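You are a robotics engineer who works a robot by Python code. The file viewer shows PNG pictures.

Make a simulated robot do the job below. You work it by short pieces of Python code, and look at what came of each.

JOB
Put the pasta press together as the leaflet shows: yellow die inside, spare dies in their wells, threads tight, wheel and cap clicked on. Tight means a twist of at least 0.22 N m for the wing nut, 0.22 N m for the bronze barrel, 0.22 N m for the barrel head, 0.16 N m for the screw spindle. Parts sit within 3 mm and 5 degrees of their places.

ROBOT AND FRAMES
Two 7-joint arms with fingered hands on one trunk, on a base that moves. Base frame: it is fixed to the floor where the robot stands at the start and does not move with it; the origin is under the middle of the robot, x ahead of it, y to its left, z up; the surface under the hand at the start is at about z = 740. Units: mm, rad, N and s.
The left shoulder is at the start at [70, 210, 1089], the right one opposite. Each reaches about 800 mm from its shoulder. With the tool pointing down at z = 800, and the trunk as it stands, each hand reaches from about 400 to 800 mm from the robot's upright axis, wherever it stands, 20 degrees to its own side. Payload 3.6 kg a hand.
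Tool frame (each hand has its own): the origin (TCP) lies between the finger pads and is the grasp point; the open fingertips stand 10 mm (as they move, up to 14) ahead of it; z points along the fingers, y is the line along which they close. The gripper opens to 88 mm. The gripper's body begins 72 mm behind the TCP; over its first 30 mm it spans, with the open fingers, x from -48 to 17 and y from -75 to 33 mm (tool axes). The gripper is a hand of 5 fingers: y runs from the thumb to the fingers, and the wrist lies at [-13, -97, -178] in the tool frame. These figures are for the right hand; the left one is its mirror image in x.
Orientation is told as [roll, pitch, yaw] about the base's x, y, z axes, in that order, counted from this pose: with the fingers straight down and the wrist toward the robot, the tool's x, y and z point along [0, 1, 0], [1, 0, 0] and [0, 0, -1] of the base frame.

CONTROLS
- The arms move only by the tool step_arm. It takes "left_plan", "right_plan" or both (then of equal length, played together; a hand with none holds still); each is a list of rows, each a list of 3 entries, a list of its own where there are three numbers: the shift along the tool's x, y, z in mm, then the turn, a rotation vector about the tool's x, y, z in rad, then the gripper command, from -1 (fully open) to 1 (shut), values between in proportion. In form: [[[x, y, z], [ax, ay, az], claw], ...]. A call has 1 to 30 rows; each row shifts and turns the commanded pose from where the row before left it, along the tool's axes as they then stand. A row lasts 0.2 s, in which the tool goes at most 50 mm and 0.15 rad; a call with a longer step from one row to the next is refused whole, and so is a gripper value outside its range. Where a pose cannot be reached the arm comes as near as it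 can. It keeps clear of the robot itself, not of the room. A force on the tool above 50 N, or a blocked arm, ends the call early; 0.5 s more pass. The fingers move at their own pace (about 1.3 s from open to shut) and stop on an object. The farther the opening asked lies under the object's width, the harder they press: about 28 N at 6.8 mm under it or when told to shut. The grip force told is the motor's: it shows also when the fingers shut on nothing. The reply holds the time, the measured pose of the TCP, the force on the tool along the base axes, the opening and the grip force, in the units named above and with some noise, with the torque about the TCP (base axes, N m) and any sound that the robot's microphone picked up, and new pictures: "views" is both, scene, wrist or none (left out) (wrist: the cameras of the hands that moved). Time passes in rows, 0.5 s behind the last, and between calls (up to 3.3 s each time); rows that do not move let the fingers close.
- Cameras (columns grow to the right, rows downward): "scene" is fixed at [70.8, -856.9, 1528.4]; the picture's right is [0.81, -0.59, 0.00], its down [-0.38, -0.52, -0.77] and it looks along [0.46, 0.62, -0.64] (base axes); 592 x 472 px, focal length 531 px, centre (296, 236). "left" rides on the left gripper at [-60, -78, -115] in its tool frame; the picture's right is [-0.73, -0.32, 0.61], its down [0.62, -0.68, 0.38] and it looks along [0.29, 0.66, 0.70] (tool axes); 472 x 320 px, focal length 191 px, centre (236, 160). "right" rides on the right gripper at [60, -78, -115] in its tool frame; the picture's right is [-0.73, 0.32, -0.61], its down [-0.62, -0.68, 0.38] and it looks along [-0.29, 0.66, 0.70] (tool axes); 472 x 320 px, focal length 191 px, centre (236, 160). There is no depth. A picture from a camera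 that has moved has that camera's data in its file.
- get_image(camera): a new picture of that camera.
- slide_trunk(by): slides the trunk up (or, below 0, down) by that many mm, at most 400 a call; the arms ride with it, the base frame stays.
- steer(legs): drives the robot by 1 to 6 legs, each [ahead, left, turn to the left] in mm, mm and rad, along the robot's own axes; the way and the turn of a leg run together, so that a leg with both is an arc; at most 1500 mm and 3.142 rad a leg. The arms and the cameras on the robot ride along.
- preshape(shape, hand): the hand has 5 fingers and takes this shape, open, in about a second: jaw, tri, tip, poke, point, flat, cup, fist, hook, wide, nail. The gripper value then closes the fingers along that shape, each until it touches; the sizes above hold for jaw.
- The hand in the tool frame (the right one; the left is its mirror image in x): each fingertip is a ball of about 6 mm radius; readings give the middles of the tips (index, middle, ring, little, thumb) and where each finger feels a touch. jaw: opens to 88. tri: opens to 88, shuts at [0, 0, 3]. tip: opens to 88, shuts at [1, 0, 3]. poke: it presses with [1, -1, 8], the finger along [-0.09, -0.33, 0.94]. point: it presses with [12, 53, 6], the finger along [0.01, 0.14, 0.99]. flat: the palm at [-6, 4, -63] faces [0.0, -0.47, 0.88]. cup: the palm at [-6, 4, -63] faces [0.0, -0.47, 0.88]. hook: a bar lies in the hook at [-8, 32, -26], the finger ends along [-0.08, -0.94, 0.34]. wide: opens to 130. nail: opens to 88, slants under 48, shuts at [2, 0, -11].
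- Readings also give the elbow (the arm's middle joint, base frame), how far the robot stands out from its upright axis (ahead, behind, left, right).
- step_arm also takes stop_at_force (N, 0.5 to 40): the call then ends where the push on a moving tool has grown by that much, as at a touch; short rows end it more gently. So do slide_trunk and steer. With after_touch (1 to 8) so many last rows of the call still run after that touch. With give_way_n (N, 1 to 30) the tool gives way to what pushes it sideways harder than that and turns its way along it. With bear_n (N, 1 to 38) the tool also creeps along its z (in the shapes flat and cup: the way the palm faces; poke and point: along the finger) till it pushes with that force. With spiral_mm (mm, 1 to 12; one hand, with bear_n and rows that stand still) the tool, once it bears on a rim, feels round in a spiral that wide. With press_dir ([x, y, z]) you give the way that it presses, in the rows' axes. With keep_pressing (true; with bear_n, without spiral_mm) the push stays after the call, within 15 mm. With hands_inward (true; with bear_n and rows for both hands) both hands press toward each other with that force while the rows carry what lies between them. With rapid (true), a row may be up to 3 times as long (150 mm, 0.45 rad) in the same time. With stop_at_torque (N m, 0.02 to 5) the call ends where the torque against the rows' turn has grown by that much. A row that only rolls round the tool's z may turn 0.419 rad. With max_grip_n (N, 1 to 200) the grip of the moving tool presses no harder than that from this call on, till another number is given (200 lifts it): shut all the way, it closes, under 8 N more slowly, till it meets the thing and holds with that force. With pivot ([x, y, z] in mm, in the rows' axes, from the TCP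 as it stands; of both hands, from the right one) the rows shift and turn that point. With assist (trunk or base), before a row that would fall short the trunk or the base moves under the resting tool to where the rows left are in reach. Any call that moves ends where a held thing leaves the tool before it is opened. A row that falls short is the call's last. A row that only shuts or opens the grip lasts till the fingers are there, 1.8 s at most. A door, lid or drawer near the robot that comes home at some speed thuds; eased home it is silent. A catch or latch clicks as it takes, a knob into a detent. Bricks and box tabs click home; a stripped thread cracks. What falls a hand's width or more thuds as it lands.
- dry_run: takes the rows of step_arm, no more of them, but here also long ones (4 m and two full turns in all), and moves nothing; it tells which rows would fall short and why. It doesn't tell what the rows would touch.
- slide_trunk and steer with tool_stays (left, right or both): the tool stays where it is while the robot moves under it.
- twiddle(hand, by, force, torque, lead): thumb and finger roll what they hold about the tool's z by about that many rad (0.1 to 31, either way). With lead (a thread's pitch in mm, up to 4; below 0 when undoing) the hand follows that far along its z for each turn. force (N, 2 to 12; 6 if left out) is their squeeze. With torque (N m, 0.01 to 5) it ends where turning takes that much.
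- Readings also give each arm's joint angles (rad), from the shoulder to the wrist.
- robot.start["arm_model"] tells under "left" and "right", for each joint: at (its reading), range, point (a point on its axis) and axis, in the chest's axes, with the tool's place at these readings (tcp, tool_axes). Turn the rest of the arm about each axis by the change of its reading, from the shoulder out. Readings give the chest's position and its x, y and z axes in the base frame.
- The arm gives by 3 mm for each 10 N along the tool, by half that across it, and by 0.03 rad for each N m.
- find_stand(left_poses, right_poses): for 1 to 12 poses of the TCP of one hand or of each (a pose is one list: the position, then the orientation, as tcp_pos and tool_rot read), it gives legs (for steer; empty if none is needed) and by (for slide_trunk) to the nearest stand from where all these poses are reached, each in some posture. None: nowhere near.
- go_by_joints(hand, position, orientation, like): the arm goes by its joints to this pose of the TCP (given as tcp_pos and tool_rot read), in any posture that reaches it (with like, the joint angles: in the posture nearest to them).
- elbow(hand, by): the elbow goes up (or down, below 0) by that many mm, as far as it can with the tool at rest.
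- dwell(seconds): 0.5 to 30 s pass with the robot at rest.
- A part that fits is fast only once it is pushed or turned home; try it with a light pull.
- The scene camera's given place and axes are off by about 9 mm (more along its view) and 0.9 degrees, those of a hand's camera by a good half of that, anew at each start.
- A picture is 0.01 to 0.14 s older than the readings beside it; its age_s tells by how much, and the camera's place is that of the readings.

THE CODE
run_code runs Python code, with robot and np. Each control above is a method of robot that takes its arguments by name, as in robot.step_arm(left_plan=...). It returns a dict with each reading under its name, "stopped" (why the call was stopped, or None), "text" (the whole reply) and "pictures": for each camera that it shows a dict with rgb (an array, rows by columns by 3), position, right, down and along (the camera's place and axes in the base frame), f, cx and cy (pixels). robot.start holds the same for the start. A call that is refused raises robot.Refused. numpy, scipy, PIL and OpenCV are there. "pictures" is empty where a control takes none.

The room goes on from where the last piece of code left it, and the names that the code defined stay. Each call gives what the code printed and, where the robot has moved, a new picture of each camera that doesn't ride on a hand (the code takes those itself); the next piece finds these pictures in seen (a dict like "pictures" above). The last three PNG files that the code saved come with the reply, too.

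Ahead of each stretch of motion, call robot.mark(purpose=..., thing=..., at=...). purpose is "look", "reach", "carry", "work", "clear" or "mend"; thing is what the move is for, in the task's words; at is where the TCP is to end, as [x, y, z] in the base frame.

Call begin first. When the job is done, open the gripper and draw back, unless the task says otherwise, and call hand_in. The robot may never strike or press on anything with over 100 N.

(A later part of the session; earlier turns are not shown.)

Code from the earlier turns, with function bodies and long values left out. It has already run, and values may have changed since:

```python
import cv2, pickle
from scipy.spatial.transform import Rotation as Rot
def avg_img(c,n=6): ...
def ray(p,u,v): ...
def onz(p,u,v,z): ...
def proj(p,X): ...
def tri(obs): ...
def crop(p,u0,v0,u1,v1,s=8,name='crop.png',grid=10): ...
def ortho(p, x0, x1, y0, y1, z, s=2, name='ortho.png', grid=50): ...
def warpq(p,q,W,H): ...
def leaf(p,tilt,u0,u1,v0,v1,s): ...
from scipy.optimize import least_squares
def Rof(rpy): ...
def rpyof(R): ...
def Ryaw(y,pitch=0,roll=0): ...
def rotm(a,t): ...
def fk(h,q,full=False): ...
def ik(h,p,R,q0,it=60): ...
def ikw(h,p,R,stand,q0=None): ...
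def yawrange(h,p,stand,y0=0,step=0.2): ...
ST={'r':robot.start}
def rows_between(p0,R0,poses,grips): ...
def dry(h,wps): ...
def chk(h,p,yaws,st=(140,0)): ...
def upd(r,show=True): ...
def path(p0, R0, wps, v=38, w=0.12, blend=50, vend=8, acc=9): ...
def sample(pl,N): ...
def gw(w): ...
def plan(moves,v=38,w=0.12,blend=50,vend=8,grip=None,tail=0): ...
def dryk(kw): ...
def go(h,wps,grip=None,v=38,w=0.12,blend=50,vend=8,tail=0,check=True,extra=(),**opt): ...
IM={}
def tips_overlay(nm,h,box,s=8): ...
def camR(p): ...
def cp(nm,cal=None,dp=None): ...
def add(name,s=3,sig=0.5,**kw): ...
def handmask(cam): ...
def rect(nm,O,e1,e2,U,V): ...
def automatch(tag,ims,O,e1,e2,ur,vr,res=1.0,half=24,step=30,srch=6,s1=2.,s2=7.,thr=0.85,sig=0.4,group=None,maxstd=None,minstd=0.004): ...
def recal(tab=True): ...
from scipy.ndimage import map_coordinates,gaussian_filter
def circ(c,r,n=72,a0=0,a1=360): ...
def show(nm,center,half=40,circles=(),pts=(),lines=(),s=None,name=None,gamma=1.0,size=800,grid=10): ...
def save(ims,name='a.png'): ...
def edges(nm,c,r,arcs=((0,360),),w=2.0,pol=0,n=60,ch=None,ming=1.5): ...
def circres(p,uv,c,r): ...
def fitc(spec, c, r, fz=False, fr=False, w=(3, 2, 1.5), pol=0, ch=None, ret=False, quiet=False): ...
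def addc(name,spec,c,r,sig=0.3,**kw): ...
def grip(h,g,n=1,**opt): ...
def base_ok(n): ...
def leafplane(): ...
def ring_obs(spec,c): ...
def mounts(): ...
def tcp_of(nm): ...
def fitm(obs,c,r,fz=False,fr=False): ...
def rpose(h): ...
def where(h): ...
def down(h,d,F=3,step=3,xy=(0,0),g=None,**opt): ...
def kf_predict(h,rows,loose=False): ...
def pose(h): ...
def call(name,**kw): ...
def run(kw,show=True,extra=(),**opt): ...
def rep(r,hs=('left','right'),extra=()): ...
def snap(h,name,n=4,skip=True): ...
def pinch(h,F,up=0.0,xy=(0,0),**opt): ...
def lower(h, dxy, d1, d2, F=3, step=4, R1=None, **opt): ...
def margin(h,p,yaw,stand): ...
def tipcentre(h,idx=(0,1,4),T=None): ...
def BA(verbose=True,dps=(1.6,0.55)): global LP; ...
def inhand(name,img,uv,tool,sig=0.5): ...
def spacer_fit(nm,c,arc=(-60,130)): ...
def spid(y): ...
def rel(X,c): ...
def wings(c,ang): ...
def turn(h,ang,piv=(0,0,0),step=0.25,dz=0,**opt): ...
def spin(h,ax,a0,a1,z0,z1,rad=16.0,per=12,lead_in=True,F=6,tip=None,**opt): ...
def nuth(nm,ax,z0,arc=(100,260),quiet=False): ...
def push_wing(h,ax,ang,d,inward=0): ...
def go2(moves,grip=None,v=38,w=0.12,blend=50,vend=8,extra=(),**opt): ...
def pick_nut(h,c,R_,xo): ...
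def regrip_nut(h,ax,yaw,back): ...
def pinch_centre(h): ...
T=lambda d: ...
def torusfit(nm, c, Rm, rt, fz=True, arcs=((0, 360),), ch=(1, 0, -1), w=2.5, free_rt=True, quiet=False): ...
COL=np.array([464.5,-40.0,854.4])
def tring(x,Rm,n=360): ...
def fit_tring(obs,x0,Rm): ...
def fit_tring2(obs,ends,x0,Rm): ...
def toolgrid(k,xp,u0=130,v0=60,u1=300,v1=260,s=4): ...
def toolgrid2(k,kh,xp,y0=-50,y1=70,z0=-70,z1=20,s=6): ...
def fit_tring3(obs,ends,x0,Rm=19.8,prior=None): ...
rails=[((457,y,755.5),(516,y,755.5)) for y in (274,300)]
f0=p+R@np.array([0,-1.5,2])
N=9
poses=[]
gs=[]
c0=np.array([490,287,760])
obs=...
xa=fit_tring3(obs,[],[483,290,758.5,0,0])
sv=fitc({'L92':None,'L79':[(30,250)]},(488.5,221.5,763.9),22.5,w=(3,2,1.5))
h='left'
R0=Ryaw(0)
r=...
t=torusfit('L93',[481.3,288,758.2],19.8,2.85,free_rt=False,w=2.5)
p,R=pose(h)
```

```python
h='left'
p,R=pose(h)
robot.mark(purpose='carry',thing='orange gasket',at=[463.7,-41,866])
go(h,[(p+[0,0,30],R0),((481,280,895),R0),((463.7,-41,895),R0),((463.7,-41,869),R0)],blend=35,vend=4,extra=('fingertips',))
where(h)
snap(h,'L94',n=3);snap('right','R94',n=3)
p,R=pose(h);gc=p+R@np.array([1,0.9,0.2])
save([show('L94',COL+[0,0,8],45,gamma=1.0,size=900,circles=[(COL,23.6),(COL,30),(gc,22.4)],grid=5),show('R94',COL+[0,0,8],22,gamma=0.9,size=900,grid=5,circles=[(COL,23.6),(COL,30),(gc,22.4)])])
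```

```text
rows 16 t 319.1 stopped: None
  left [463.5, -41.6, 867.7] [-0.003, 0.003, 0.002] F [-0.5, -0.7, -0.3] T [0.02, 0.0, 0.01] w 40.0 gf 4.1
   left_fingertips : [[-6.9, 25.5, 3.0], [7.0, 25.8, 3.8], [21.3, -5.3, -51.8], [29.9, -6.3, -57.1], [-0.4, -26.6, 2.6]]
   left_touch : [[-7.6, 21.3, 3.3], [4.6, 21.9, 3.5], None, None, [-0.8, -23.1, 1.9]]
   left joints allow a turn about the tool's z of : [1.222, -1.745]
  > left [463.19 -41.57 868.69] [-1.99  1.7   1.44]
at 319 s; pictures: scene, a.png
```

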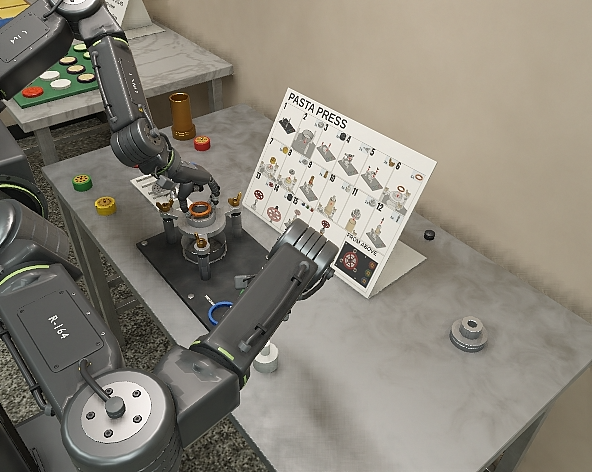

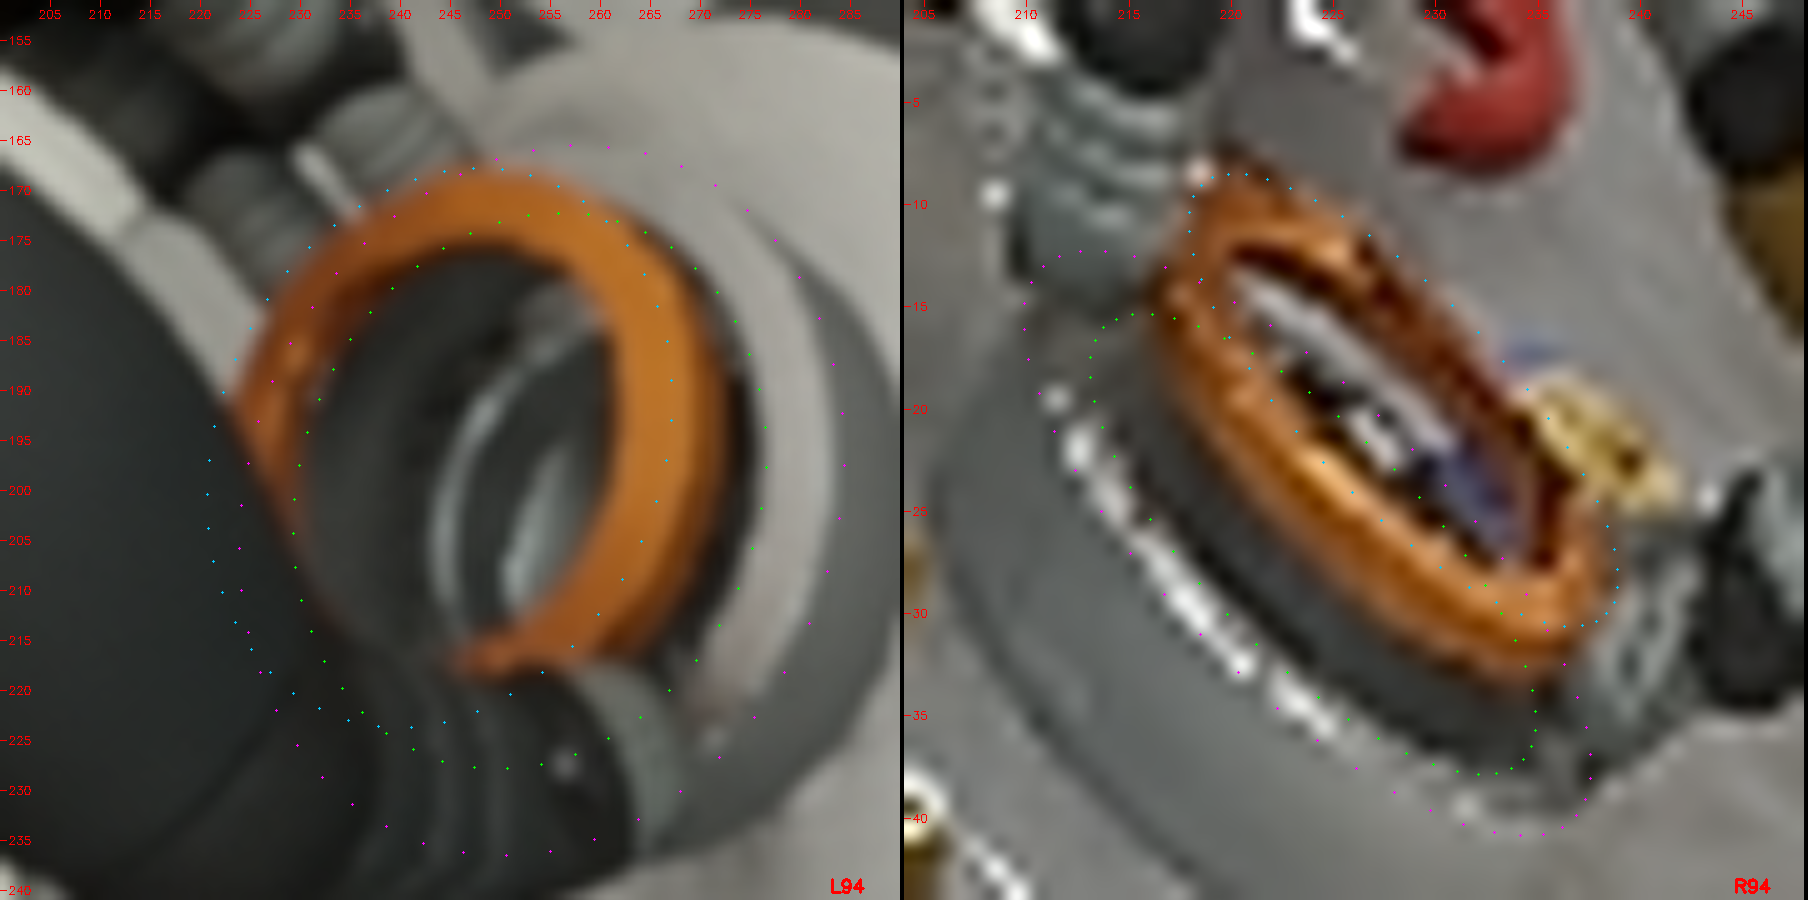

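```python
def ring_sil(cam,x,Ro,Ri,H,box,ss=6,ch=0.8):
    u0,v0,u1,v1=box;img=np.zeros(((v1-v0)*ss,(u1-u0)*ss),np.uint8)
    Rr=Rot.from_rotvec([x[3],x[4],0]).as_matrix();a=np.linspace(0,2*np.pi,49)
    sec=np.array([(Ro,H/2-ch),(Ro-ch,H/2),(Ri+ch,H/2),(Ri,H/2-ch),(Ri,-H/2+ch),(Ri+ch,-H/2),(Ro-ch,-H/2),(Ro,-H/2+ch)])
    Pt=np.stack([sec[None,:,0]*np.cos(a)[:,None],sec[None,:,0]*np.sin(a)[:,None],sec[None,:,1]+0*a[:,None]],-1)@Rr.T+x[:3]
    q=((proj(cam,Pt.reshape(-1,3))-[u0,v0])*ss-0.5).reshape(49,8,2)
    for i in range(48):cv2.fillConvexPoly(img,cv2.convexHull((q[i:i+2].reshape(-1,2)*16).round().astype(np.int32)),255,cv2.LINE_AA,4)
    return cv2.resize(img.astype(np.float32)/255,(u1-u0,v1-v0),interpolation=cv2.INTER_AREA)
def orange(k,box):
    g=IM[k]['rgb'][box[1]:box[3],box[0]:box[2]].astype(float);return np.clip((g[...,0]-g[...,2])/(g[...,0]+25)/0.6,0,1)
from scipy.optimize import minimize
def fit_sil(spec,x0,free,dims=(22.7,17,5)):
    x0=np.r_[x0,dims].astype(float);sc=np.array([1,1,1,.04,.04,.5,.5,.5])
    def f(y):
        x=x0.copy();x[free]+=y*sc[free];o=[]
        for k,(box,mask,sg) in spec.items():
            m=gaussian_filter(ring_sil(cp(k),x,*x[5:8],box),sg);o.append(((m-orange(k,box))*mask).ravel())
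        return np.concatenate(o)
    def jac(y):
        return np.stack([(f(y+0.15*e)-f(y-0.15*e))/0.3 for e in np.eye(len(y))],1)
    s=least_squares(f,np.zeros(len(free)),jac,loss='soft_l1',f_scale=0.2,max_nfev=25);x=x0.copy();x[free]+=s.x*sc[free];return x,s.cost
bL=(215,160,282,226);mL=np.ones((66,67));pm=np.array([(215,180),(224,191),(231,208),(238,215),(250,215),(265,215),(282,222),(282,226),(215,226)])-bL[:2];cv2.fillPoly(mL,[pm.astype(np.int32)],0)
bR=(212,4,242,37);mR=np.ones((33,30));cv2.fillPoly(mR,[(np.array([(226,4),(226,9),(233,12),(233,18),(237,23),(242,26),(242,4)])-bR[:2]).astype(np.int32)],0)
x0=np.r_[p+R@np.array([0.3,0.3,2.7]),0,0]
xs,c_=fit_sil({'L94':(bL,mL,0.9),'R94':(bR,mR,0.8)},x0,[0,1,2,3,4,5,6,7]);print(xs,c_,'tool',R.T@(xs[:3]-p))
xl,c_=fit_sil({'L94':(bL,mL,0.9)},x0,[0,1,3,4],xs[5:]);print(xl,c_,'tool',R.T@(xl[:3]-p))
cl=fitc({'L94':[(-170,-30)]},COL,23.6,fz=True,fr=True,w=(2,1.5))
clo=fitm({'L94':[(275,174),(280.5,183),(283.2,195),(281.5,208),(276,219.5)]},COL,30,fz=True,fr=True)
cli=fitm({'L94':[(265,173),(272,181),(275,190),(275.7,198),(273.5,209),(270,216)]},COL,23.8,fz=True,fr=True)
crr=fitc({'R94':[(170,360)]},COL,23.6,fz=True,fr=True,w=(1.5,1.2))
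ims=[]
for k,b,m,sg in (('L94',bL,mL,.9),('R94',bR,mR,.8)):
    d=np.dstack([orange(k,b),gaussian_filter(ring_sil(cp(k),xs,*xs[5:8],b),sg),1-m]);ims.append(cv2.resize((d*255).astype(np.uint8),(600,600),interpolation=cv2.INTER_NEAREST))
save(ims)
```

```text
[463.07 -40.96 865.71   0.02  -0.    23.78  16.3    5.75] 17.952149364802313 tool [ 0.62 -0.11  2.97]
[462.82 -41.05 865.98   0.01  -0.    23.78  16.3    5.75] 11.939077780556193 tool [ 0.53 -0.36  2.7 ]
circle [465.5  -40.23 854.4   23.6 ] n 18 med 0.19
circle [465.02 -39.01 854.4   30.  ] [ 0.1  0.1 -0.2 -0.1  0.2]
circle [465.12 -39.57 854.4   23.8 ] [-1.1 -0.1  0.5  0.3 -0.1 -0.4]
circle [465.18 -39.64 854.4   23.6 ] n 28 med 0.25
at 319 s; pictures: a.png
```

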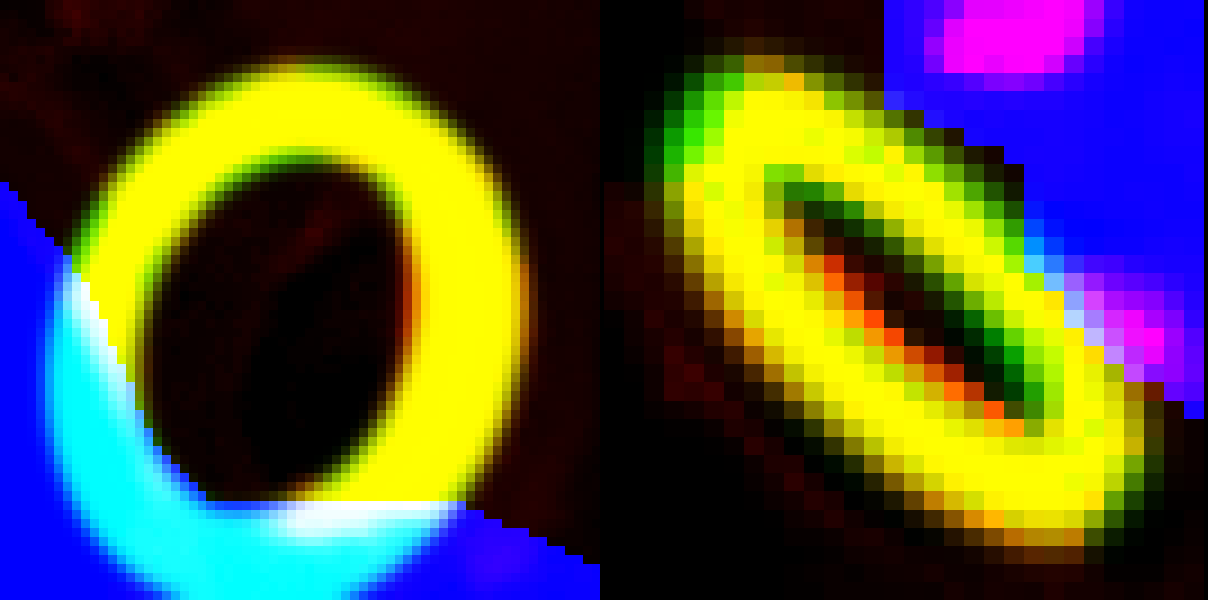

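```python
h='left'
p,R=pose(h)
r=run({h+'_plan':[[list(R.T@np.array([1.8,1.2,-1.2])),[0,0,0],1],[[0,0,1.7],[0,0,0],1]]})
where(h)
snap(h,'L95',n=3);snap('right','R95',n=3)
p,R=pose(h);x0=np.r_[p+R@np.array([0.6,-0.2,2.9]),0,0]
xl,c_=fit_sil({'L95':(bL,mL,0.9)},x0,[0,1,3,4],xs[5:]);print(xl,c_,'tool',R.T@(xl[:3]-p))
gc=xl[:3]+[0,0,2.5]
save([show('L95',COL+[0,0,8],45,gamma=1.0,size=900,circles=[(COL,23.6),(COL,30)],grid=5),show('R95',COL+[0,0,8],22,gamma=0.9,size=900,grid=5,circles=[(COL,23.6),(COL,30),(gc,22.4)])])
cl=fitc({'L95':[(-150,-40)]},COL,30,fz=True,fr=True,w=(2,1.5))
crr=fitc({'R95':[(170,360)]},COL,23.6,fz=True,fr=True,w=(1.5,1.2))
```

```text
rows 2 t 320.1 stopped: None
  left [465.5, -38.8, 865.3] [-0.003, 0.001, 0.002] F [-0.3, 0.6, 1.9] T [0.03, 0.0, 0.01] w 32.9 gf 3.2
   left joints allow a turn about the tool's z of : [1.222, -1.745]
  > left [465.23 -39.26 865.59] [-2.69  1.28  2.3 ]
[456.24 -45.03 862.69  -0.56   0.12  23.78  16.3    5.75] 31.164410188342515 tool [-5.75 -9.    2.93]
circle [463.66 -39.38 854.4   30.  ] n 18 med 0.21
circle [464.35 -40.8  854.4   23.6 ] n 31 med 0.19
at 320 s; pictures: scene, a.png
```

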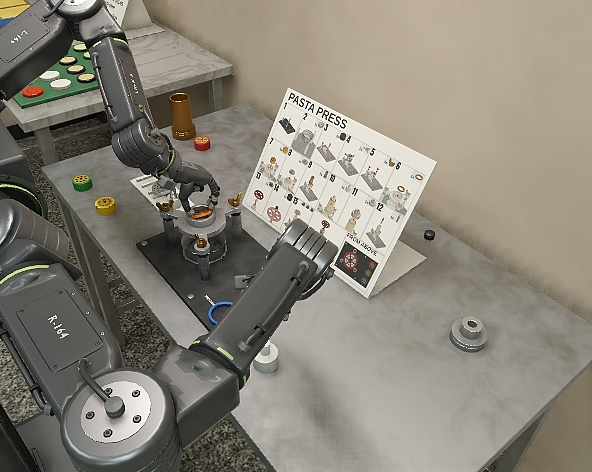

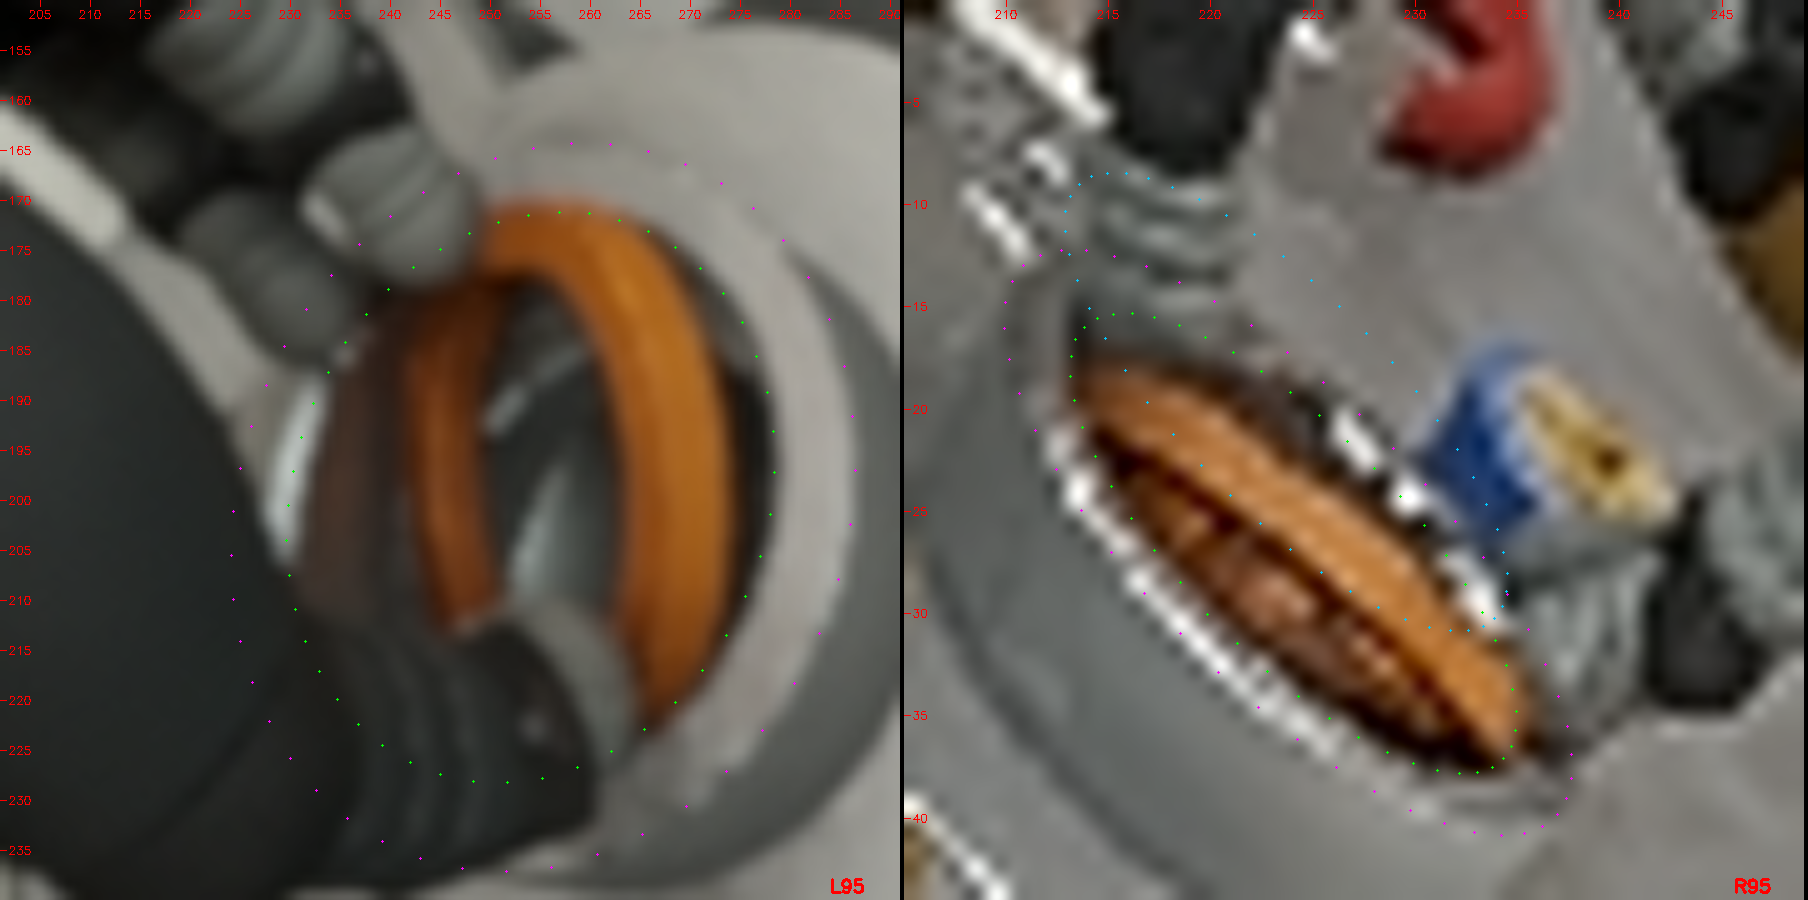

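```python
snap('scene','S95',n=3)
obs={'L95':[(256,173.5),(262,178),(266.5,188),(268.7,200),(268,211),(266,219),(247,209),(245.3,199),(245.3,189),(247,181)],'R95':[(215,19.3),(220,21),(225,24.7),(230,29.3),(233.5,33.5)]}
xb=fit_tring3(obs,[],[464,-42,848,-0.5,0]);P=tring(xb,19.8)
print(ST['r']['left_fingertips'],ST['r'].get('left_touch'),ST['r']['text'][:200])
save([show('L95',COL,40,gamma=0.7,size=640,pts=P[::15]),show('R95',COL,18,gamma=0.7,size=640,pts=P[::15]),show('S95',COL,18,gamma=0.7,size=640,pts=P[::15])])
```

```text
[0.1 0.1 0.1 0.1 0.1 0.4 0.2 0.1 0.1 0.  0.1 0.2 0.  0.2 0.2]
centre [ -1.82  -2.92 854.44] normal [0.04 0.56 0.83] tilt 34 hi [ -2.98 -19.23 865.6 ] lo [ -0.66  13.4  843.27]
[[-7.1, 20.1, 3.4], [7.8, 21.7, 2.9], [21.3, -5.3, -51.8], [31.4, -6.5, -57.0], [0.0, -21.0, 1.8]] [[-7.6, 21.3, 3.3], [4.6, 21.9, 3.5], None, None, [-0.8, -23.1, 1.9]] t: 320.1
left_tcp_pos: [465.5, -38.8, 865.3]
left_tool_rot: [-0.003, 0.001, 0.002]
left_wrist_force: [-0.3, 0.6, 1.9]
left_ft_torque: [0.03, 0.0, 0.01]
left_gripper_width: 32.9
left_grasp_force: 3.2
l
at 320 s; pictures: a.png
```

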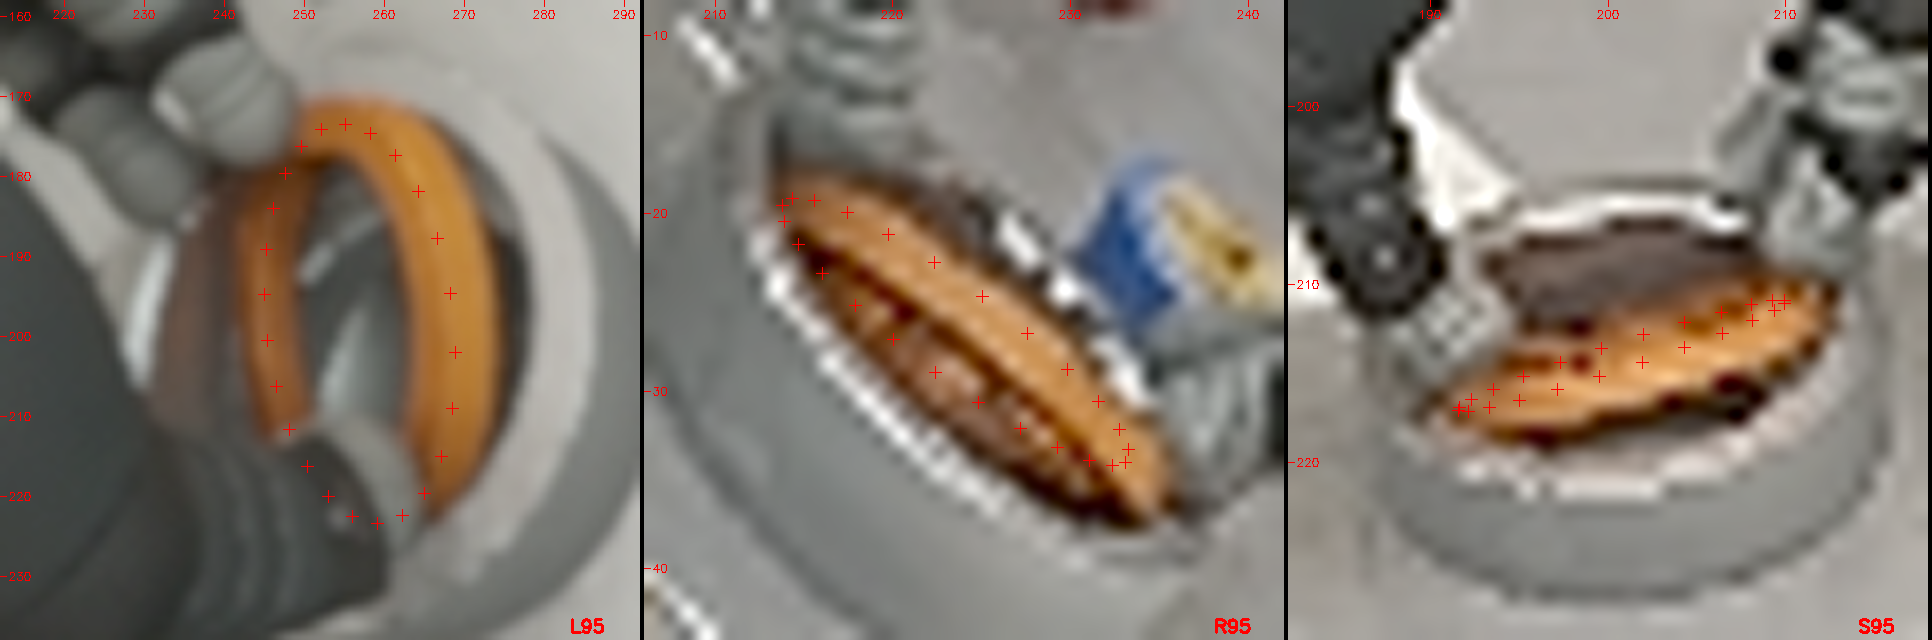

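```python
obs['S95']=[(192,217),(197,216.7),(202,215.3),(207,213.3),(211,211.3)]
xb=fit_tring3(obs,[('S95',(212.7,210.5),(22,-7)),('S95',(189.3,217.7),(-22,7)),('R95',(235.7,36.5),(22,19)),('R95',(213,17.7),(-22,-19)),('L95',(256.5,170),(0,-1))],xb)
b1=(236,165,280,226);m1=np.ones((61,44));cv2.fillPoly(m1,[(np.array([(236,165),(249,165),(250,172),(247,179),(241,181),(240,200),(236,200)])-b1[:2]).astype(np.int32),(np.array([(236,200),(241,200),(243,211),(252,209),(260,210),(264,217),(265,226),(236,226)])-b1[:2]).astype(np.int32)],0)
b2=(210,14,238,40);m2=np.ones((26,28));cv2.fillPoly(m2,[(np.array([(213,22),(222,27),(231,35),(231,40),(210,40),(210,22)])-b2[:2]).astype(np.int32),(np.array([(231,14),(238,14),(238,27)])-b2[:2]).astype(np.int32)],0)
b3=(186,206,216,222);m3=np.ones((16,30))
xc,c_=fit_sil({'L95':(b1,m1,0.9),'R95':(b2,m2,0.8),'S95':(b3,m3,0.8)},xb,[0,1,2,3,4],(23.6,16.4,5.6));print(xc,c_)
P=tring(xc,19.8);print('hi',P[P[:,2].argmax()]-[COL[0],COL[1],0],'lo',P[P[:,2].argmin()]-[COL[0],COL[1],0],np.degrees(np.hypot(xc[3],xc[4])))
ims=[]
for k,b,m,sg in (('L95',b1,m1,.9),('R95',b2,m2,.8),('S95',b3,m3,.8)):
    d=np.dstack([orange(k,b),gaussian_filter(ring_sil(cp(k),xc,*xc[5:8],b),sg),0.5*(1-m)]);ims.append(cv2.resize((d*255).astype(np.uint8),None,fx=600//max(m.shape),fy=600//max(m.shape),interpolation=cv2.INTER_NEAREST))
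save(ims)
```

```text
[ 0.   0.1  0.2  0.1  0.1  0.6  0.2  0.   0.   0.1  0.1  0.4  0.2  0.1  0.2  0.1  0.4  0.5  0.3  0.6 -1.2 -1.1 -1.7 -0.3  0.1]
centre [ -1.29  -2.81 853.89] normal [0.04 0.56 0.83] tilt 34 hi [ -2.41 -19.2  864.94] lo [ -0.17  13.58 842.85]
[463.05 -42.95 853.96  -0.56   0.07  23.6   16.4    5.6 ] 27.935131037301698
hi [ -3.47 -19.58 864.51] lo [  0.57  13.69 843.41] 32.2019744004041
at 320 s; pictures: a.png
```

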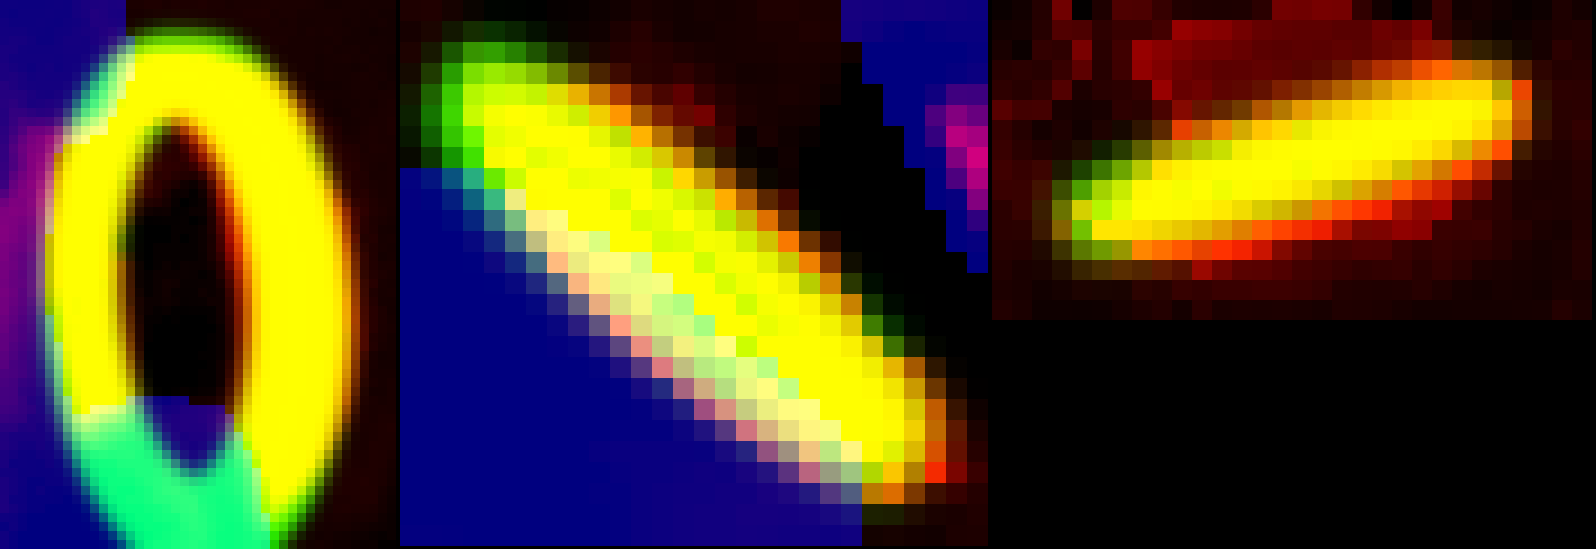

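```python
h='left'
C0=np.array([COL[0],COL[1],0])
robot.mark(purpose='mend',thing='orange gasket',at=[434.5,-50,858])
p,R=pose(h)
go(h,[(p+[0,0,15],R0),(C0+[-29.5,-12.3,880.5],R0)],grip=gw(40),v=10,blend=5,vend=4,extra=('fingertips',),check=False)
p,R=pose(h);f=p+R@np.array(ST['r']['left_fingertips'][0]);print('index',f-C0)
snap(h,'L96',n=3);snap('right','R96',n=3);snap('scene','S96',n=2)
save([show('L96',COL,40,gamma=0.7,size=640,pts=P[::15],grid=5),show('R96',COL,18,gamma=0.7,size=640,pts=P[::15],grid=5),show('S96',COL,18,gamma=0.7,size=640,pts=P[::15],grid=5)])
```

```text
rows 5 t 321.6 stopped: None
  left [434.9, -52.4, 881.3] [-0.001, 0.001, 0.002] F [0.6, 0.2, 1.7] T [-0.01, 0.01, -0.01] w 40.4 gf 0.1
   left_fingertips : [[-7.2, 25.5, 3.5], [7.4, 25.1, 3.5], [20.6, -4.8, -46.1], [31.2, -7.4, -52.3], [0.0, -26.7, 1.9]]
   left joints allow a turn about the tool's z of : [1.222, -1.571]
index [ -4.07 -19.75 877.26]
at 322 s; pictures: scene, a.png
```

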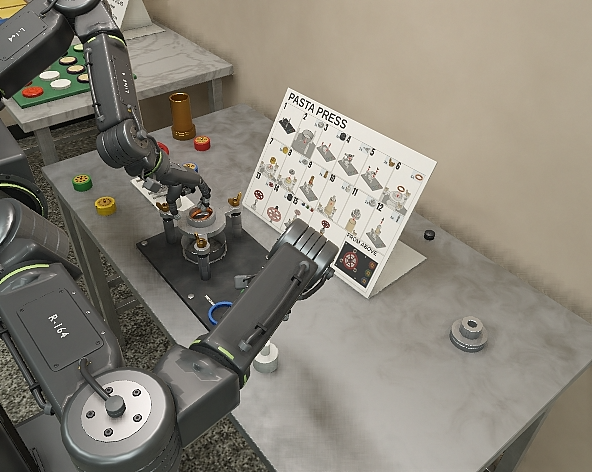

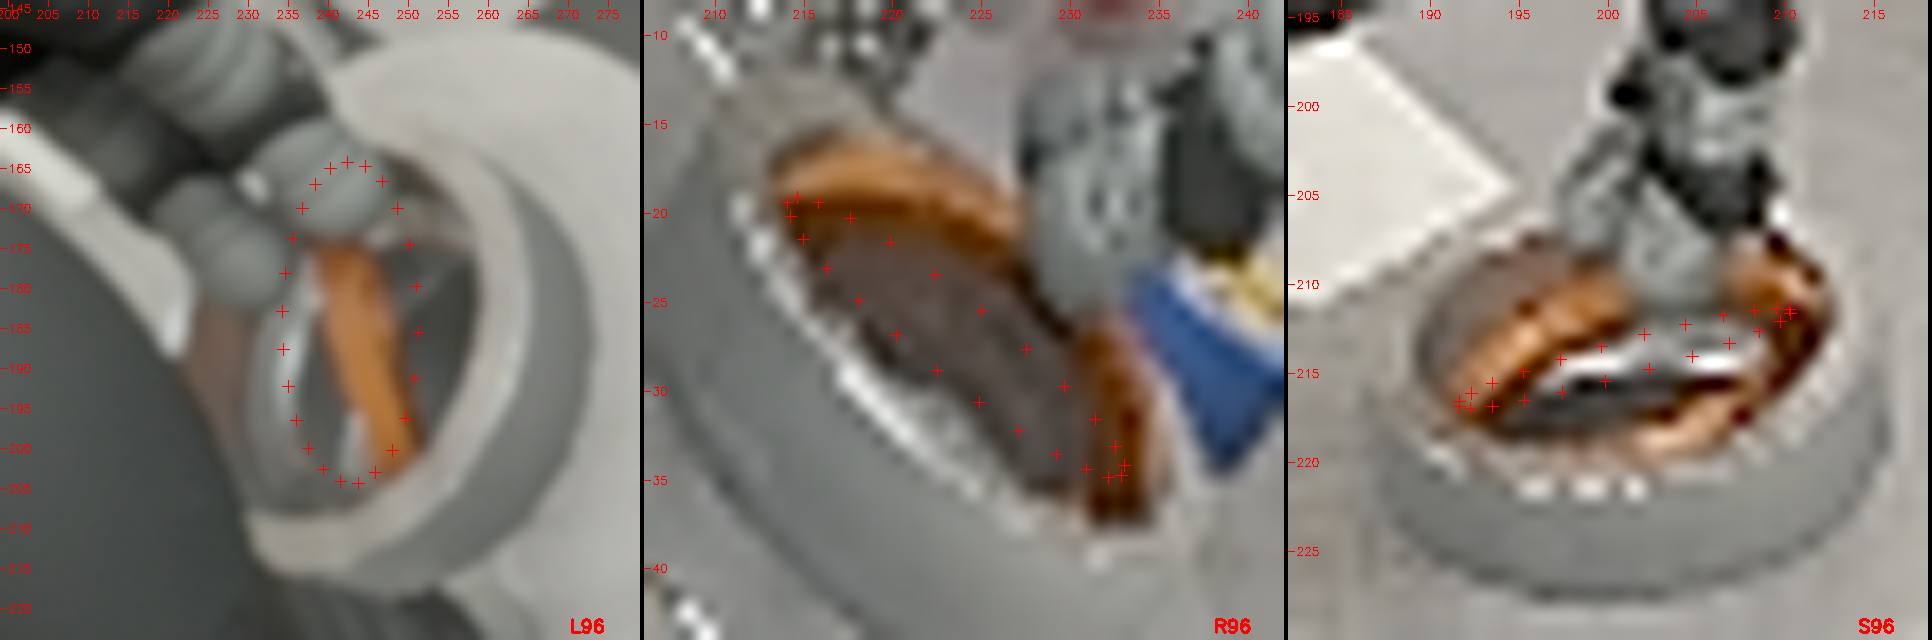

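```python
obs={'L96':[(241.5,177),(243.5,185),(246,193),(248.7,201)],'R96':[(214.5,19),(218,17.7),(222,18.7),(226,21),(232,28.5),(232.7,33),(232.7,36)],'S96':[(192,216.3),(195,213.3),(199,211),(208.3,209.3),(210.7,212),(210,215)]}
xd=fit_tring3(obs,[],[464,-44,853,-1.1,0]);P=tring(xd,19.8)
save([show('L96',COL,40,gamma=0.7,size=640,pts=P[::15],grid=5),show('R96',COL,18,gamma=0.7,size=640,pts=P[::15],grid=5),show('S96',COL,18,gamma=0.7,size=640,pts=P[::15],grid=5)])
print(ST['r']['text'][:420])
```

```text
[0.1 0.  0.4 0.1 0.2 0.1 0.2 0.3 0.2 0.3 0.3 0.3 0.4 0.5 0.8 0.2 0.3]
centre [ -1.54  -4.25 851.54] normal [0.18 0.87 0.45] tilt 63 hi [ -3.42 -12.93 869.23] lo [  0.34   4.43 833.84]
t: 321.6
left_tcp_pos: [434.9, -52.4, 881.3]
left_tool_rot: [-0.001, 0.001, 0.002]
left_wrist_force: [0.6, 0.2, 1.7]
left_ft_torque: [-0.01, 0.01, -0.01]
left_gripper_width: 40.4
left_grasp_force: 0.1
left_shape: tri
left_fingertips: [[-7.2, 25.5, 3.5], [7.4, 25.1, 3.5], [20.6, -4.8, -46.1], [31.2, -7.4, -52.3], [0.0, -26.7, 1.9]]
left_joint angles: [2.073, 0.173, -2.089, 2.258, 1.094, -1.26, 2.204]
left_elbow: [386.
at 322 s; pictures: a.png
```

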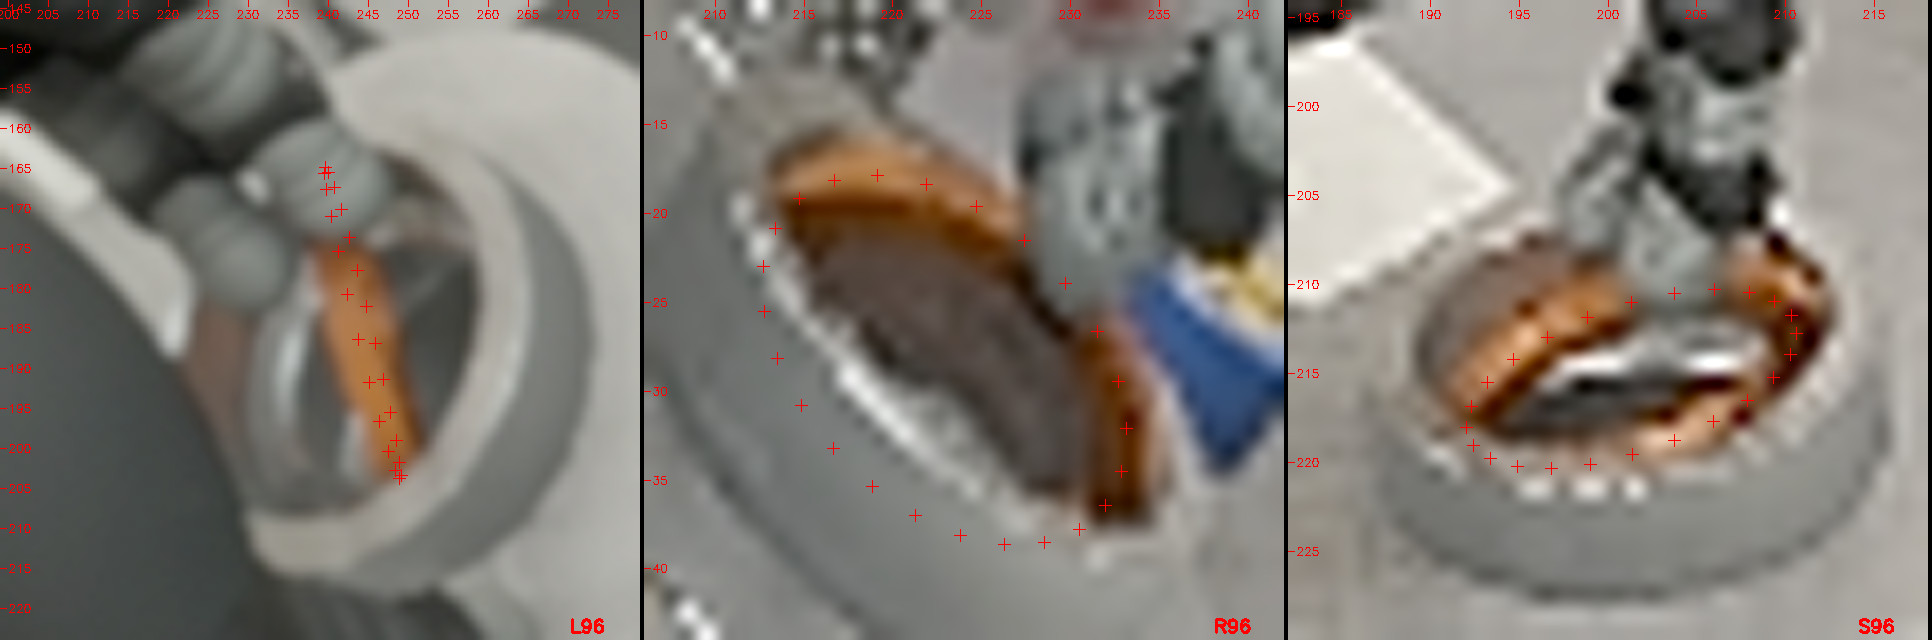

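```python
import time
def collar_sdf(Pw):
    r=np.hypot(Pw[:,0],Pw[:,1])+1e-9;q=np.stack([r,Pw[:,2]],1)
    poly=np.array([(18.0,828),(18.0,838.8),(18.7,839.5),(23.6,839.5),(23.6,853.6),(24.4,854.4),(30,854.4),(30,838),(48,838)])
    A=poly[:-1];B=poly[1:];D=B-A;t=np.clip(((q[:,None]-A)*D).sum(2)/(D*D).sum(1),0,1);V=q[:,None]-A-t[...,None]*D;d=np.linalg.norm(V,axis=2)
    return r,V,d
def simring(x0,path,T,mu=0.4,muf=1.0,fing=((0,-7.3,0),(0,7.3,0)),kf=(3,2,3),NS=48,dt=2e-4,rt=2.9,Rm=19.9,log=8):
    m=0.02;I=np.array([.5,.5,1])*m*(Rm*1e-3)**2;g=0.004/m*9.81*2.5
    a=np.linspace(0,2*np.pi,NS,endpoint=False);B=np.stack([Rm*np.cos(a),Rm*np.sin(a),0*a],1)
    c=np.array(x0[:3],float);Rm_=Rot.from_rotvec([x0[3],x0[4],0]).as_matrix();v=np.zeros(3);w=np.zeros(3)
    fing=np.array(fing,float);ts=np.linspace(0,T,len(path));path=np.array(path,float);Fp=path[0]+fing;Fv=np.zeros_like(Fp);mf=0.02
    S=np.zeros((NS,8,3));Sf=np.zeros((len(fing),NS,3));k=8.;out=[];n=int(T*1.15/dt);kf=np.array(kf,float);Fmax=0
    for i in range(n):
        cmd=np.array([np.interp(i*dt,ts,path[:,j]) for j in range(3)])+fing
        rr=B@Rm_.T;Pw=c+rr;vp=v+np.cross(w,rr)
        r,V,d=collar_sdf(Pw);pen=np.maximum(rt-d,0);j=d.argmin(1);keep=np.zeros_like(pen,bool);keep[np.arange(NS),j]=True;keep[:,2]|=(Pw[:,2]>839.5)&(r>18.7)&(r<23.6);pen*=keep
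        nn=V/d[...,None];N=np.stack([nn[...,0]*(Pw[:,0]/r)[:,None],nn[...,0]*(Pw[:,1]/r)[:,None],nn[...,1]],-1)
        def con(pen,N,vr,S,mu):
            vn=(vr*N).sum(-1);fn=np.maximum(k*pen-0.004*vn*(pen>0),0)*(pen>0);S+=(vr-vn[...,None]*N)*dt;S-=(S*N).sum(-1,keepdims=True)*N
            ft=-k*.5*S;mag=np.linalg.norm(ft,axis=-1)+1e-12;sc=np.minimum(1,mu*fn/mag);S*=sc[...,None];return fn[...,None]*N+ft*sc[...,None]
        F=con(pen,N,vp[:,None]+0*N,S,mu).sum(1)
        Dv=Pw[None]-Fp[:,None];dd=np.linalg.norm(Dv,axis=2);Ff=con(np.maximum(rt+6-dd,0),Dv/dd[...,None],vp[None]-Fv[:,None],Sf,muf);F=F+Ff.sum(0)
        rf,Vf,df=collar_sdf(Fp);jj=df.argmin(1);ii=np.arange(len(Fp));nf=Vf[ii,jj]/df[ii,jj][:,None];Fc=(20*np.maximum(6-df[ii,jj],0))[:,None]*np.stack([nf[:,0]*Fp[:,0]/rf,nf[:,0]*Fp[:,1]/rf,nf[:,1]],1)
        sp=kf*(cmd-Fp);Fv+=(sp-Ff.sum(1)+Fc-0.01*Fv)/mf*1e3*dt;Fp+=Fv*dt;Fmax=max(Fmax,np.linalg.norm(sp.sum(0)))
        v+=(F.sum(0)/m*1e3-[0,0,g*1e3])*dt-v*3*dt;wb=Rm_.T@w;wb+=Rm_.T@np.cross(rr*1e-3,F).sum(0)/I*dt;w=Rm_@wb*(1-3*dt)
        c=c+v*dt;th=w*dt;K=np.array([[0,-th[2],th[1]],[th[2],0,-th[0]],[-th[1],th[0],0]]);Rm_=(np.eye(3)+K+K@K/2)@Rm_
        if (i+1)%(n//log)==0:
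            hi=Pw[Pw[:,2].argmax()];out.append('t%.2f tilt %3.0f c %s hi %s F %s'%(i*dt,np.degrees(np.arccos(min(1,abs(Rm_[2,2])))),c.round(1),hi.round(1),sp.sum(0).round(1)))
    return np.degrees(np.arccos(min(1,abs(Rm_[2,2])))),c,Fmax,out
x0=np.r_[xd[:3]-C0+[1,0.3,1],xd[3:5]]
path=[(-3,-12.5,879),(-3,-12.5,877),(-3,-13.5,875.5),(-3,-17,872),(-3,-19.5,868),(-3,-21.5,864.5),(-3,-22.5,862),(-2.5,-21,861),(-2,-19,860),(-2,-17.5,859.5),(-2,-17.5,870)]
t0=time.time();o=simring(x0,path,1.6,mu=0.4,log=14);print(time.time()-t0);print('\n'.join(o[3]),o[:3])
```

```text
5.844405174255371
t0.13 tilt  52 c [ -1.   -4.4 850.4] hi [ -2.4 -16.6 866.1] F [ 0.   0.  -0.2]
t0.26 tilt  52 c [ -1.   -4.4 850.4] hi [ -2.4 -16.6 866.1] F [ 0.  -0.1 -0.2]
t0.39 tilt  52 c [ -1.   -4.4 850.4] hi [ -2.4 -16.6 866.1] F [ 0.  -0.4 -0.4]
t0.53 tilt  49 c [ -0.9  -4.3 850.2] hi [ -5.  -16.8 865.2] F [ 0.  -0.3 -0.6]
t0.66 tilt  38 c [ -0.8  -3.5 849.5] hi [ -5.1 -18.6 861.7] F [ 0.  -0.3 -0.5]
t0.79 tilt  27 c [ -0.5  -2.5 848.9] hi [ -5.1 -19.7 857.8] F [-0.  -0.2 -0.4]
t0.92 tilt  20 c [ -0.4  -2.  849.1] hi [ -2.6 -20.6 856. ] F [-0.  -0.5 -0.4]
t1.05 tilt   7 c [ -0.1  -0.7 844.8] hi [ -2.2 -20.3 847.2] F [ 0.1  0.2 -0.1]
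t1.18 tilt   2 c [ -0.1  -0.2 843.2] hi [-15.6 -12.6 844.1] F [ 0.1  0.2 -0.1]
t1.31 tilt   1 c [ -0.1  -0.2 842.7] hi [ 17.3  -9.8 843.1] F [-0.   0.2 -1.4]
t1.45 tilt   1 c [ -0.1  -0.2 842.7] hi [ 19.6  -2.4 843. ] F [-0.   0.  -0.8]
t1.58 tilt   0 c [ -0.1  -0.2 842.4] hi [  0.3 -20.1 842.4] F [-0.   0.   1.3]
t1.71 tilt   0 c [ -0.1  -0.2 842.6] hi [  2.9 -19.8 842.7] F [-0.  0.  0.]
t1.84 tilt   2 c [ -0.1  -0.2 843. ] hi [ 16.9  10.1 843.5] F [-0.  0.  0.] (np.float64(1.650424281684355), array([ -0.13,  -0.18, 842.97]), np.float64(2.386983304528735))
at 322 s; pictures: none, as the robot has not moved
```

```python
from concurrent.futures import ThreadPoolExecutor
base=np.array(path,float)
for mu,Rm,off in ((0.7,20.3,(0,0,0)),(0.25,20.3,(0,0,0)),(1.0,19.9,(0,0,0)),(0.6,20.3,(0,-1.5,1)),(0.6,20.3,(1,1.5,-1)),(0.6,19.9,(0,1.5,1.5))):
    o=simring(x0+[0,0,0.7,0,0],base+off,1.4,mu=mu,Rm=Rm,log=7);print(mu,Rm,off,'-> tilt %.0f'%o[0],o[1].round(1),'Fmax %.1f'%o[2]);print('   '+'\n   '.join(o[3][:6]))
```

```text
0.7 20.3 (0, 0, 0) -> tilt 0 [ -0.1  -0.2 842.4] Fmax 2.4
   t0.23 tilt  63 c [ -0.8  -3.6 852.1] hi [ -3.8 -12.4 870.2] F [ 0.  -0.2 -0.3]
   t0.46 tilt  44 c [ -0.6  -3.1 851.5] hi [ -4.8 -17.2 865.6] F [ 0.  -0.4 -0.6]
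   t0.69 tilt  19 c [ -0.4  -2.1 852.8] hi [ -5.3 -20.6 859.5] F [ 0.  -0.4 -0.5]
   t0.92 tilt   7 c [ -0.4  -1.7 853.9] hi [ -5.3 -21.2 856.4] F [ 0.1  0.2 -0.2]
   t1.15 tilt   1 c [ -0.1  -0.1 842.8] hi [ 17.7  -9.8 843.2] F [-0.   0.2 -1.3]
   t1.38 tilt   0 c [ -0.1  -0.2 842.4] hi [-18.7  -8.5 842.4] F [-0.   0.   1.5]
0.25 20.3 (0, 0, 0) -> tilt 0 [ -0.1  -0.3 842.4] Fmax 2.4
   t0.23 tilt  53 c [ -0.7  -3.5 851.5] hi [ -2.2 -15.6 867.7] F [ 0.  -0.1 -0.2]
   t0.46 tilt  45 c [ -0.6  -2.9 851. ] hi [ -4.7 -16.8 865.2] F [ 0.  -0.4 -0.7]
   t0.69 tilt  24 c [ -0.3  -1.7 850. ] hi [ -4.8 -19.7 858.4] F [-0.  -0.5 -0.5]
   t0.92 tilt   1 c [ -0.1  -0.3 842.7] hi [ 20.1  -2.2 843. ] F [ 0.1  0.2 -0.1]
   t1.15 tilt   0 c [ -0.1  -0.3 842.4] hi [ -3.5  19.7 842.4] F [-0.   0.2 -1.3]
   t1.38 tilt   0 c [ -0.1  -0.3 842.4] hi [  3.2 -20.3 842.4] F [-0.   0.   1.5]
1.0 19.9 (0, 0, 0) -> tilt 13 [ -0.7  -1.1 846.8] Fmax 2.4
   t0.23 tilt  52 c [ -1.   -4.4 850.5] hi [ -3.  -16.6 866.1] F [ 0.  -0.1 -0.2]
   t0.46 tilt  49 c [ -1.   -4.3 850.3] hi [ -3.1 -17.1 865.3] F [-0.  -0.4 -0.6]
   t0.69 tilt  23 c [ -0.6  -2.7 851.5] hi [ -3.8 -20.8 859.2] F [ 0.1 -0.4 -0.5]
   t0.92 tilt   8 c [ -0.5  -2.2 853.6] hi [ -3.9 -21.6 856.4] F [ 0.1  0.2 -0.3]
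   t1.15 tilt  14 c [ -0.7  -1.1 847. ] hi [-12.8 -16.2 851.8] F [-0.   0.2 -1.3]
   t1.38 tilt  13 c [ -0.7  -1.1 846.8] hi [-10.6 -17.8 851.3] F [-0.   0.   1.5]
0.6 20.3 (0, -1.5, 1) -> tilt 0 [ -0.4  -0.1 842.4] Fmax 1.7
   t0.23 tilt  63 c [ -0.8  -3.7 852. ] hi [ -1.4 -13.  870. ] F [ 0.  -0.1 -0.4]
   t0.46 tilt  43 c [ -0.7  -3.5 852. ] hi [ -2.4 -18.3 865.8] F [-0.  -0.4 -0.7]
   t0.69 tilt  18 c [ -0.5  -2.6 853.5] hi [ -3.1 -21.8 859.7] F [ 0.  -0.4 -0.5]
   t0.92 tilt   5 c [ -0.5  -2.  854.6] hi [ -5.5 -21.6 856.4] F [ 0.1  0.1 -0.7]
   t1.15 tilt   9 c [ -0.1   0.1 845.5] hi [ -7.6 -18.6 848.5] F [-0.   0.2 -0.1]
   t1.38 tilt   0 c [ -0.4  -0.1 842.4] hi [  5.  -19.7 842.5] F [-0.   0.   1.5]
0.6 20.3 (1, 1.5, -1) -> tilt 2 [ -0.2   0.2 843. ] Fmax 4.5
   t0.23 tilt  60 c [ -0.6  -3.7 851.7] hi [ -2.7 -13.6 869.3] F [ 0.3  0.9 -2.2]
   t0.46 tilt  41 c [ -0.5  -3.  850.6] hi [ -2.7 -18.1 864. ] F [ 0.4  0.6 -2.1]
   t0.69 tilt  24 c [ -0.3  -1.7 850. ] hi [ -2.6 -20.1 858.2] F [-0.  -0.3 -0.5]
   t0.92 tilt   7 c [ -0.   -0.5 845.2] hi [ -2.4 -20.6 847.6] F [ 0.1  0.2 -0.1]
   t1.15 tilt   2 c [ -0.2   0.2 843.2] hi [ -2.7 -19.9 843.8] F [-0.   0.2 -4. ]
   t1.38 tilt   2 c [ -0.2   0.2 843. ] hi [ -2.7 -19.9 843.6] F [ 0.  -0.   1.5]
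0.6 19.9 (0, 1.5, 1.5) -> tilt 22 [ -0.4  -2.1 848.6] Fmax 6.1
   t0.23 tilt  50 c [ -1.   -4.3 850.3] hi [ -3.  -17.1 865.4] F [ 0.  -0.1 -0.2]
   t0.46 tilt  50 c [ -1.   -4.3 850.3] hi [ -3.  -17.1 865.4] F [ 0.  -0.4 -0.6]
   t0.69 tilt  34 c [ -0.7  -3.1 849.4] hi [ -5.8 -18.8 860.5] F [-0.  -0.3 -0.5]
   t0.92 tilt  22 c [ -0.5  -2.1 848.6] hi [ -5.8 -19.8 855.9] F [ 0.1  0.2 -0.1]
   t1.15 tilt  21 c [ -0.4  -2.  848.4] hi [ -3.2 -20.4 855.6] F [ 0.7  3.5 -1.7]
   t1.38 tilt  32 c [ -0.3  -0.5 851.8] hi [ -2.9 -17.1 862.4] F [ 0.  -0.   1.5]
at 322 s; pictures: none, as the robot has not moved
```

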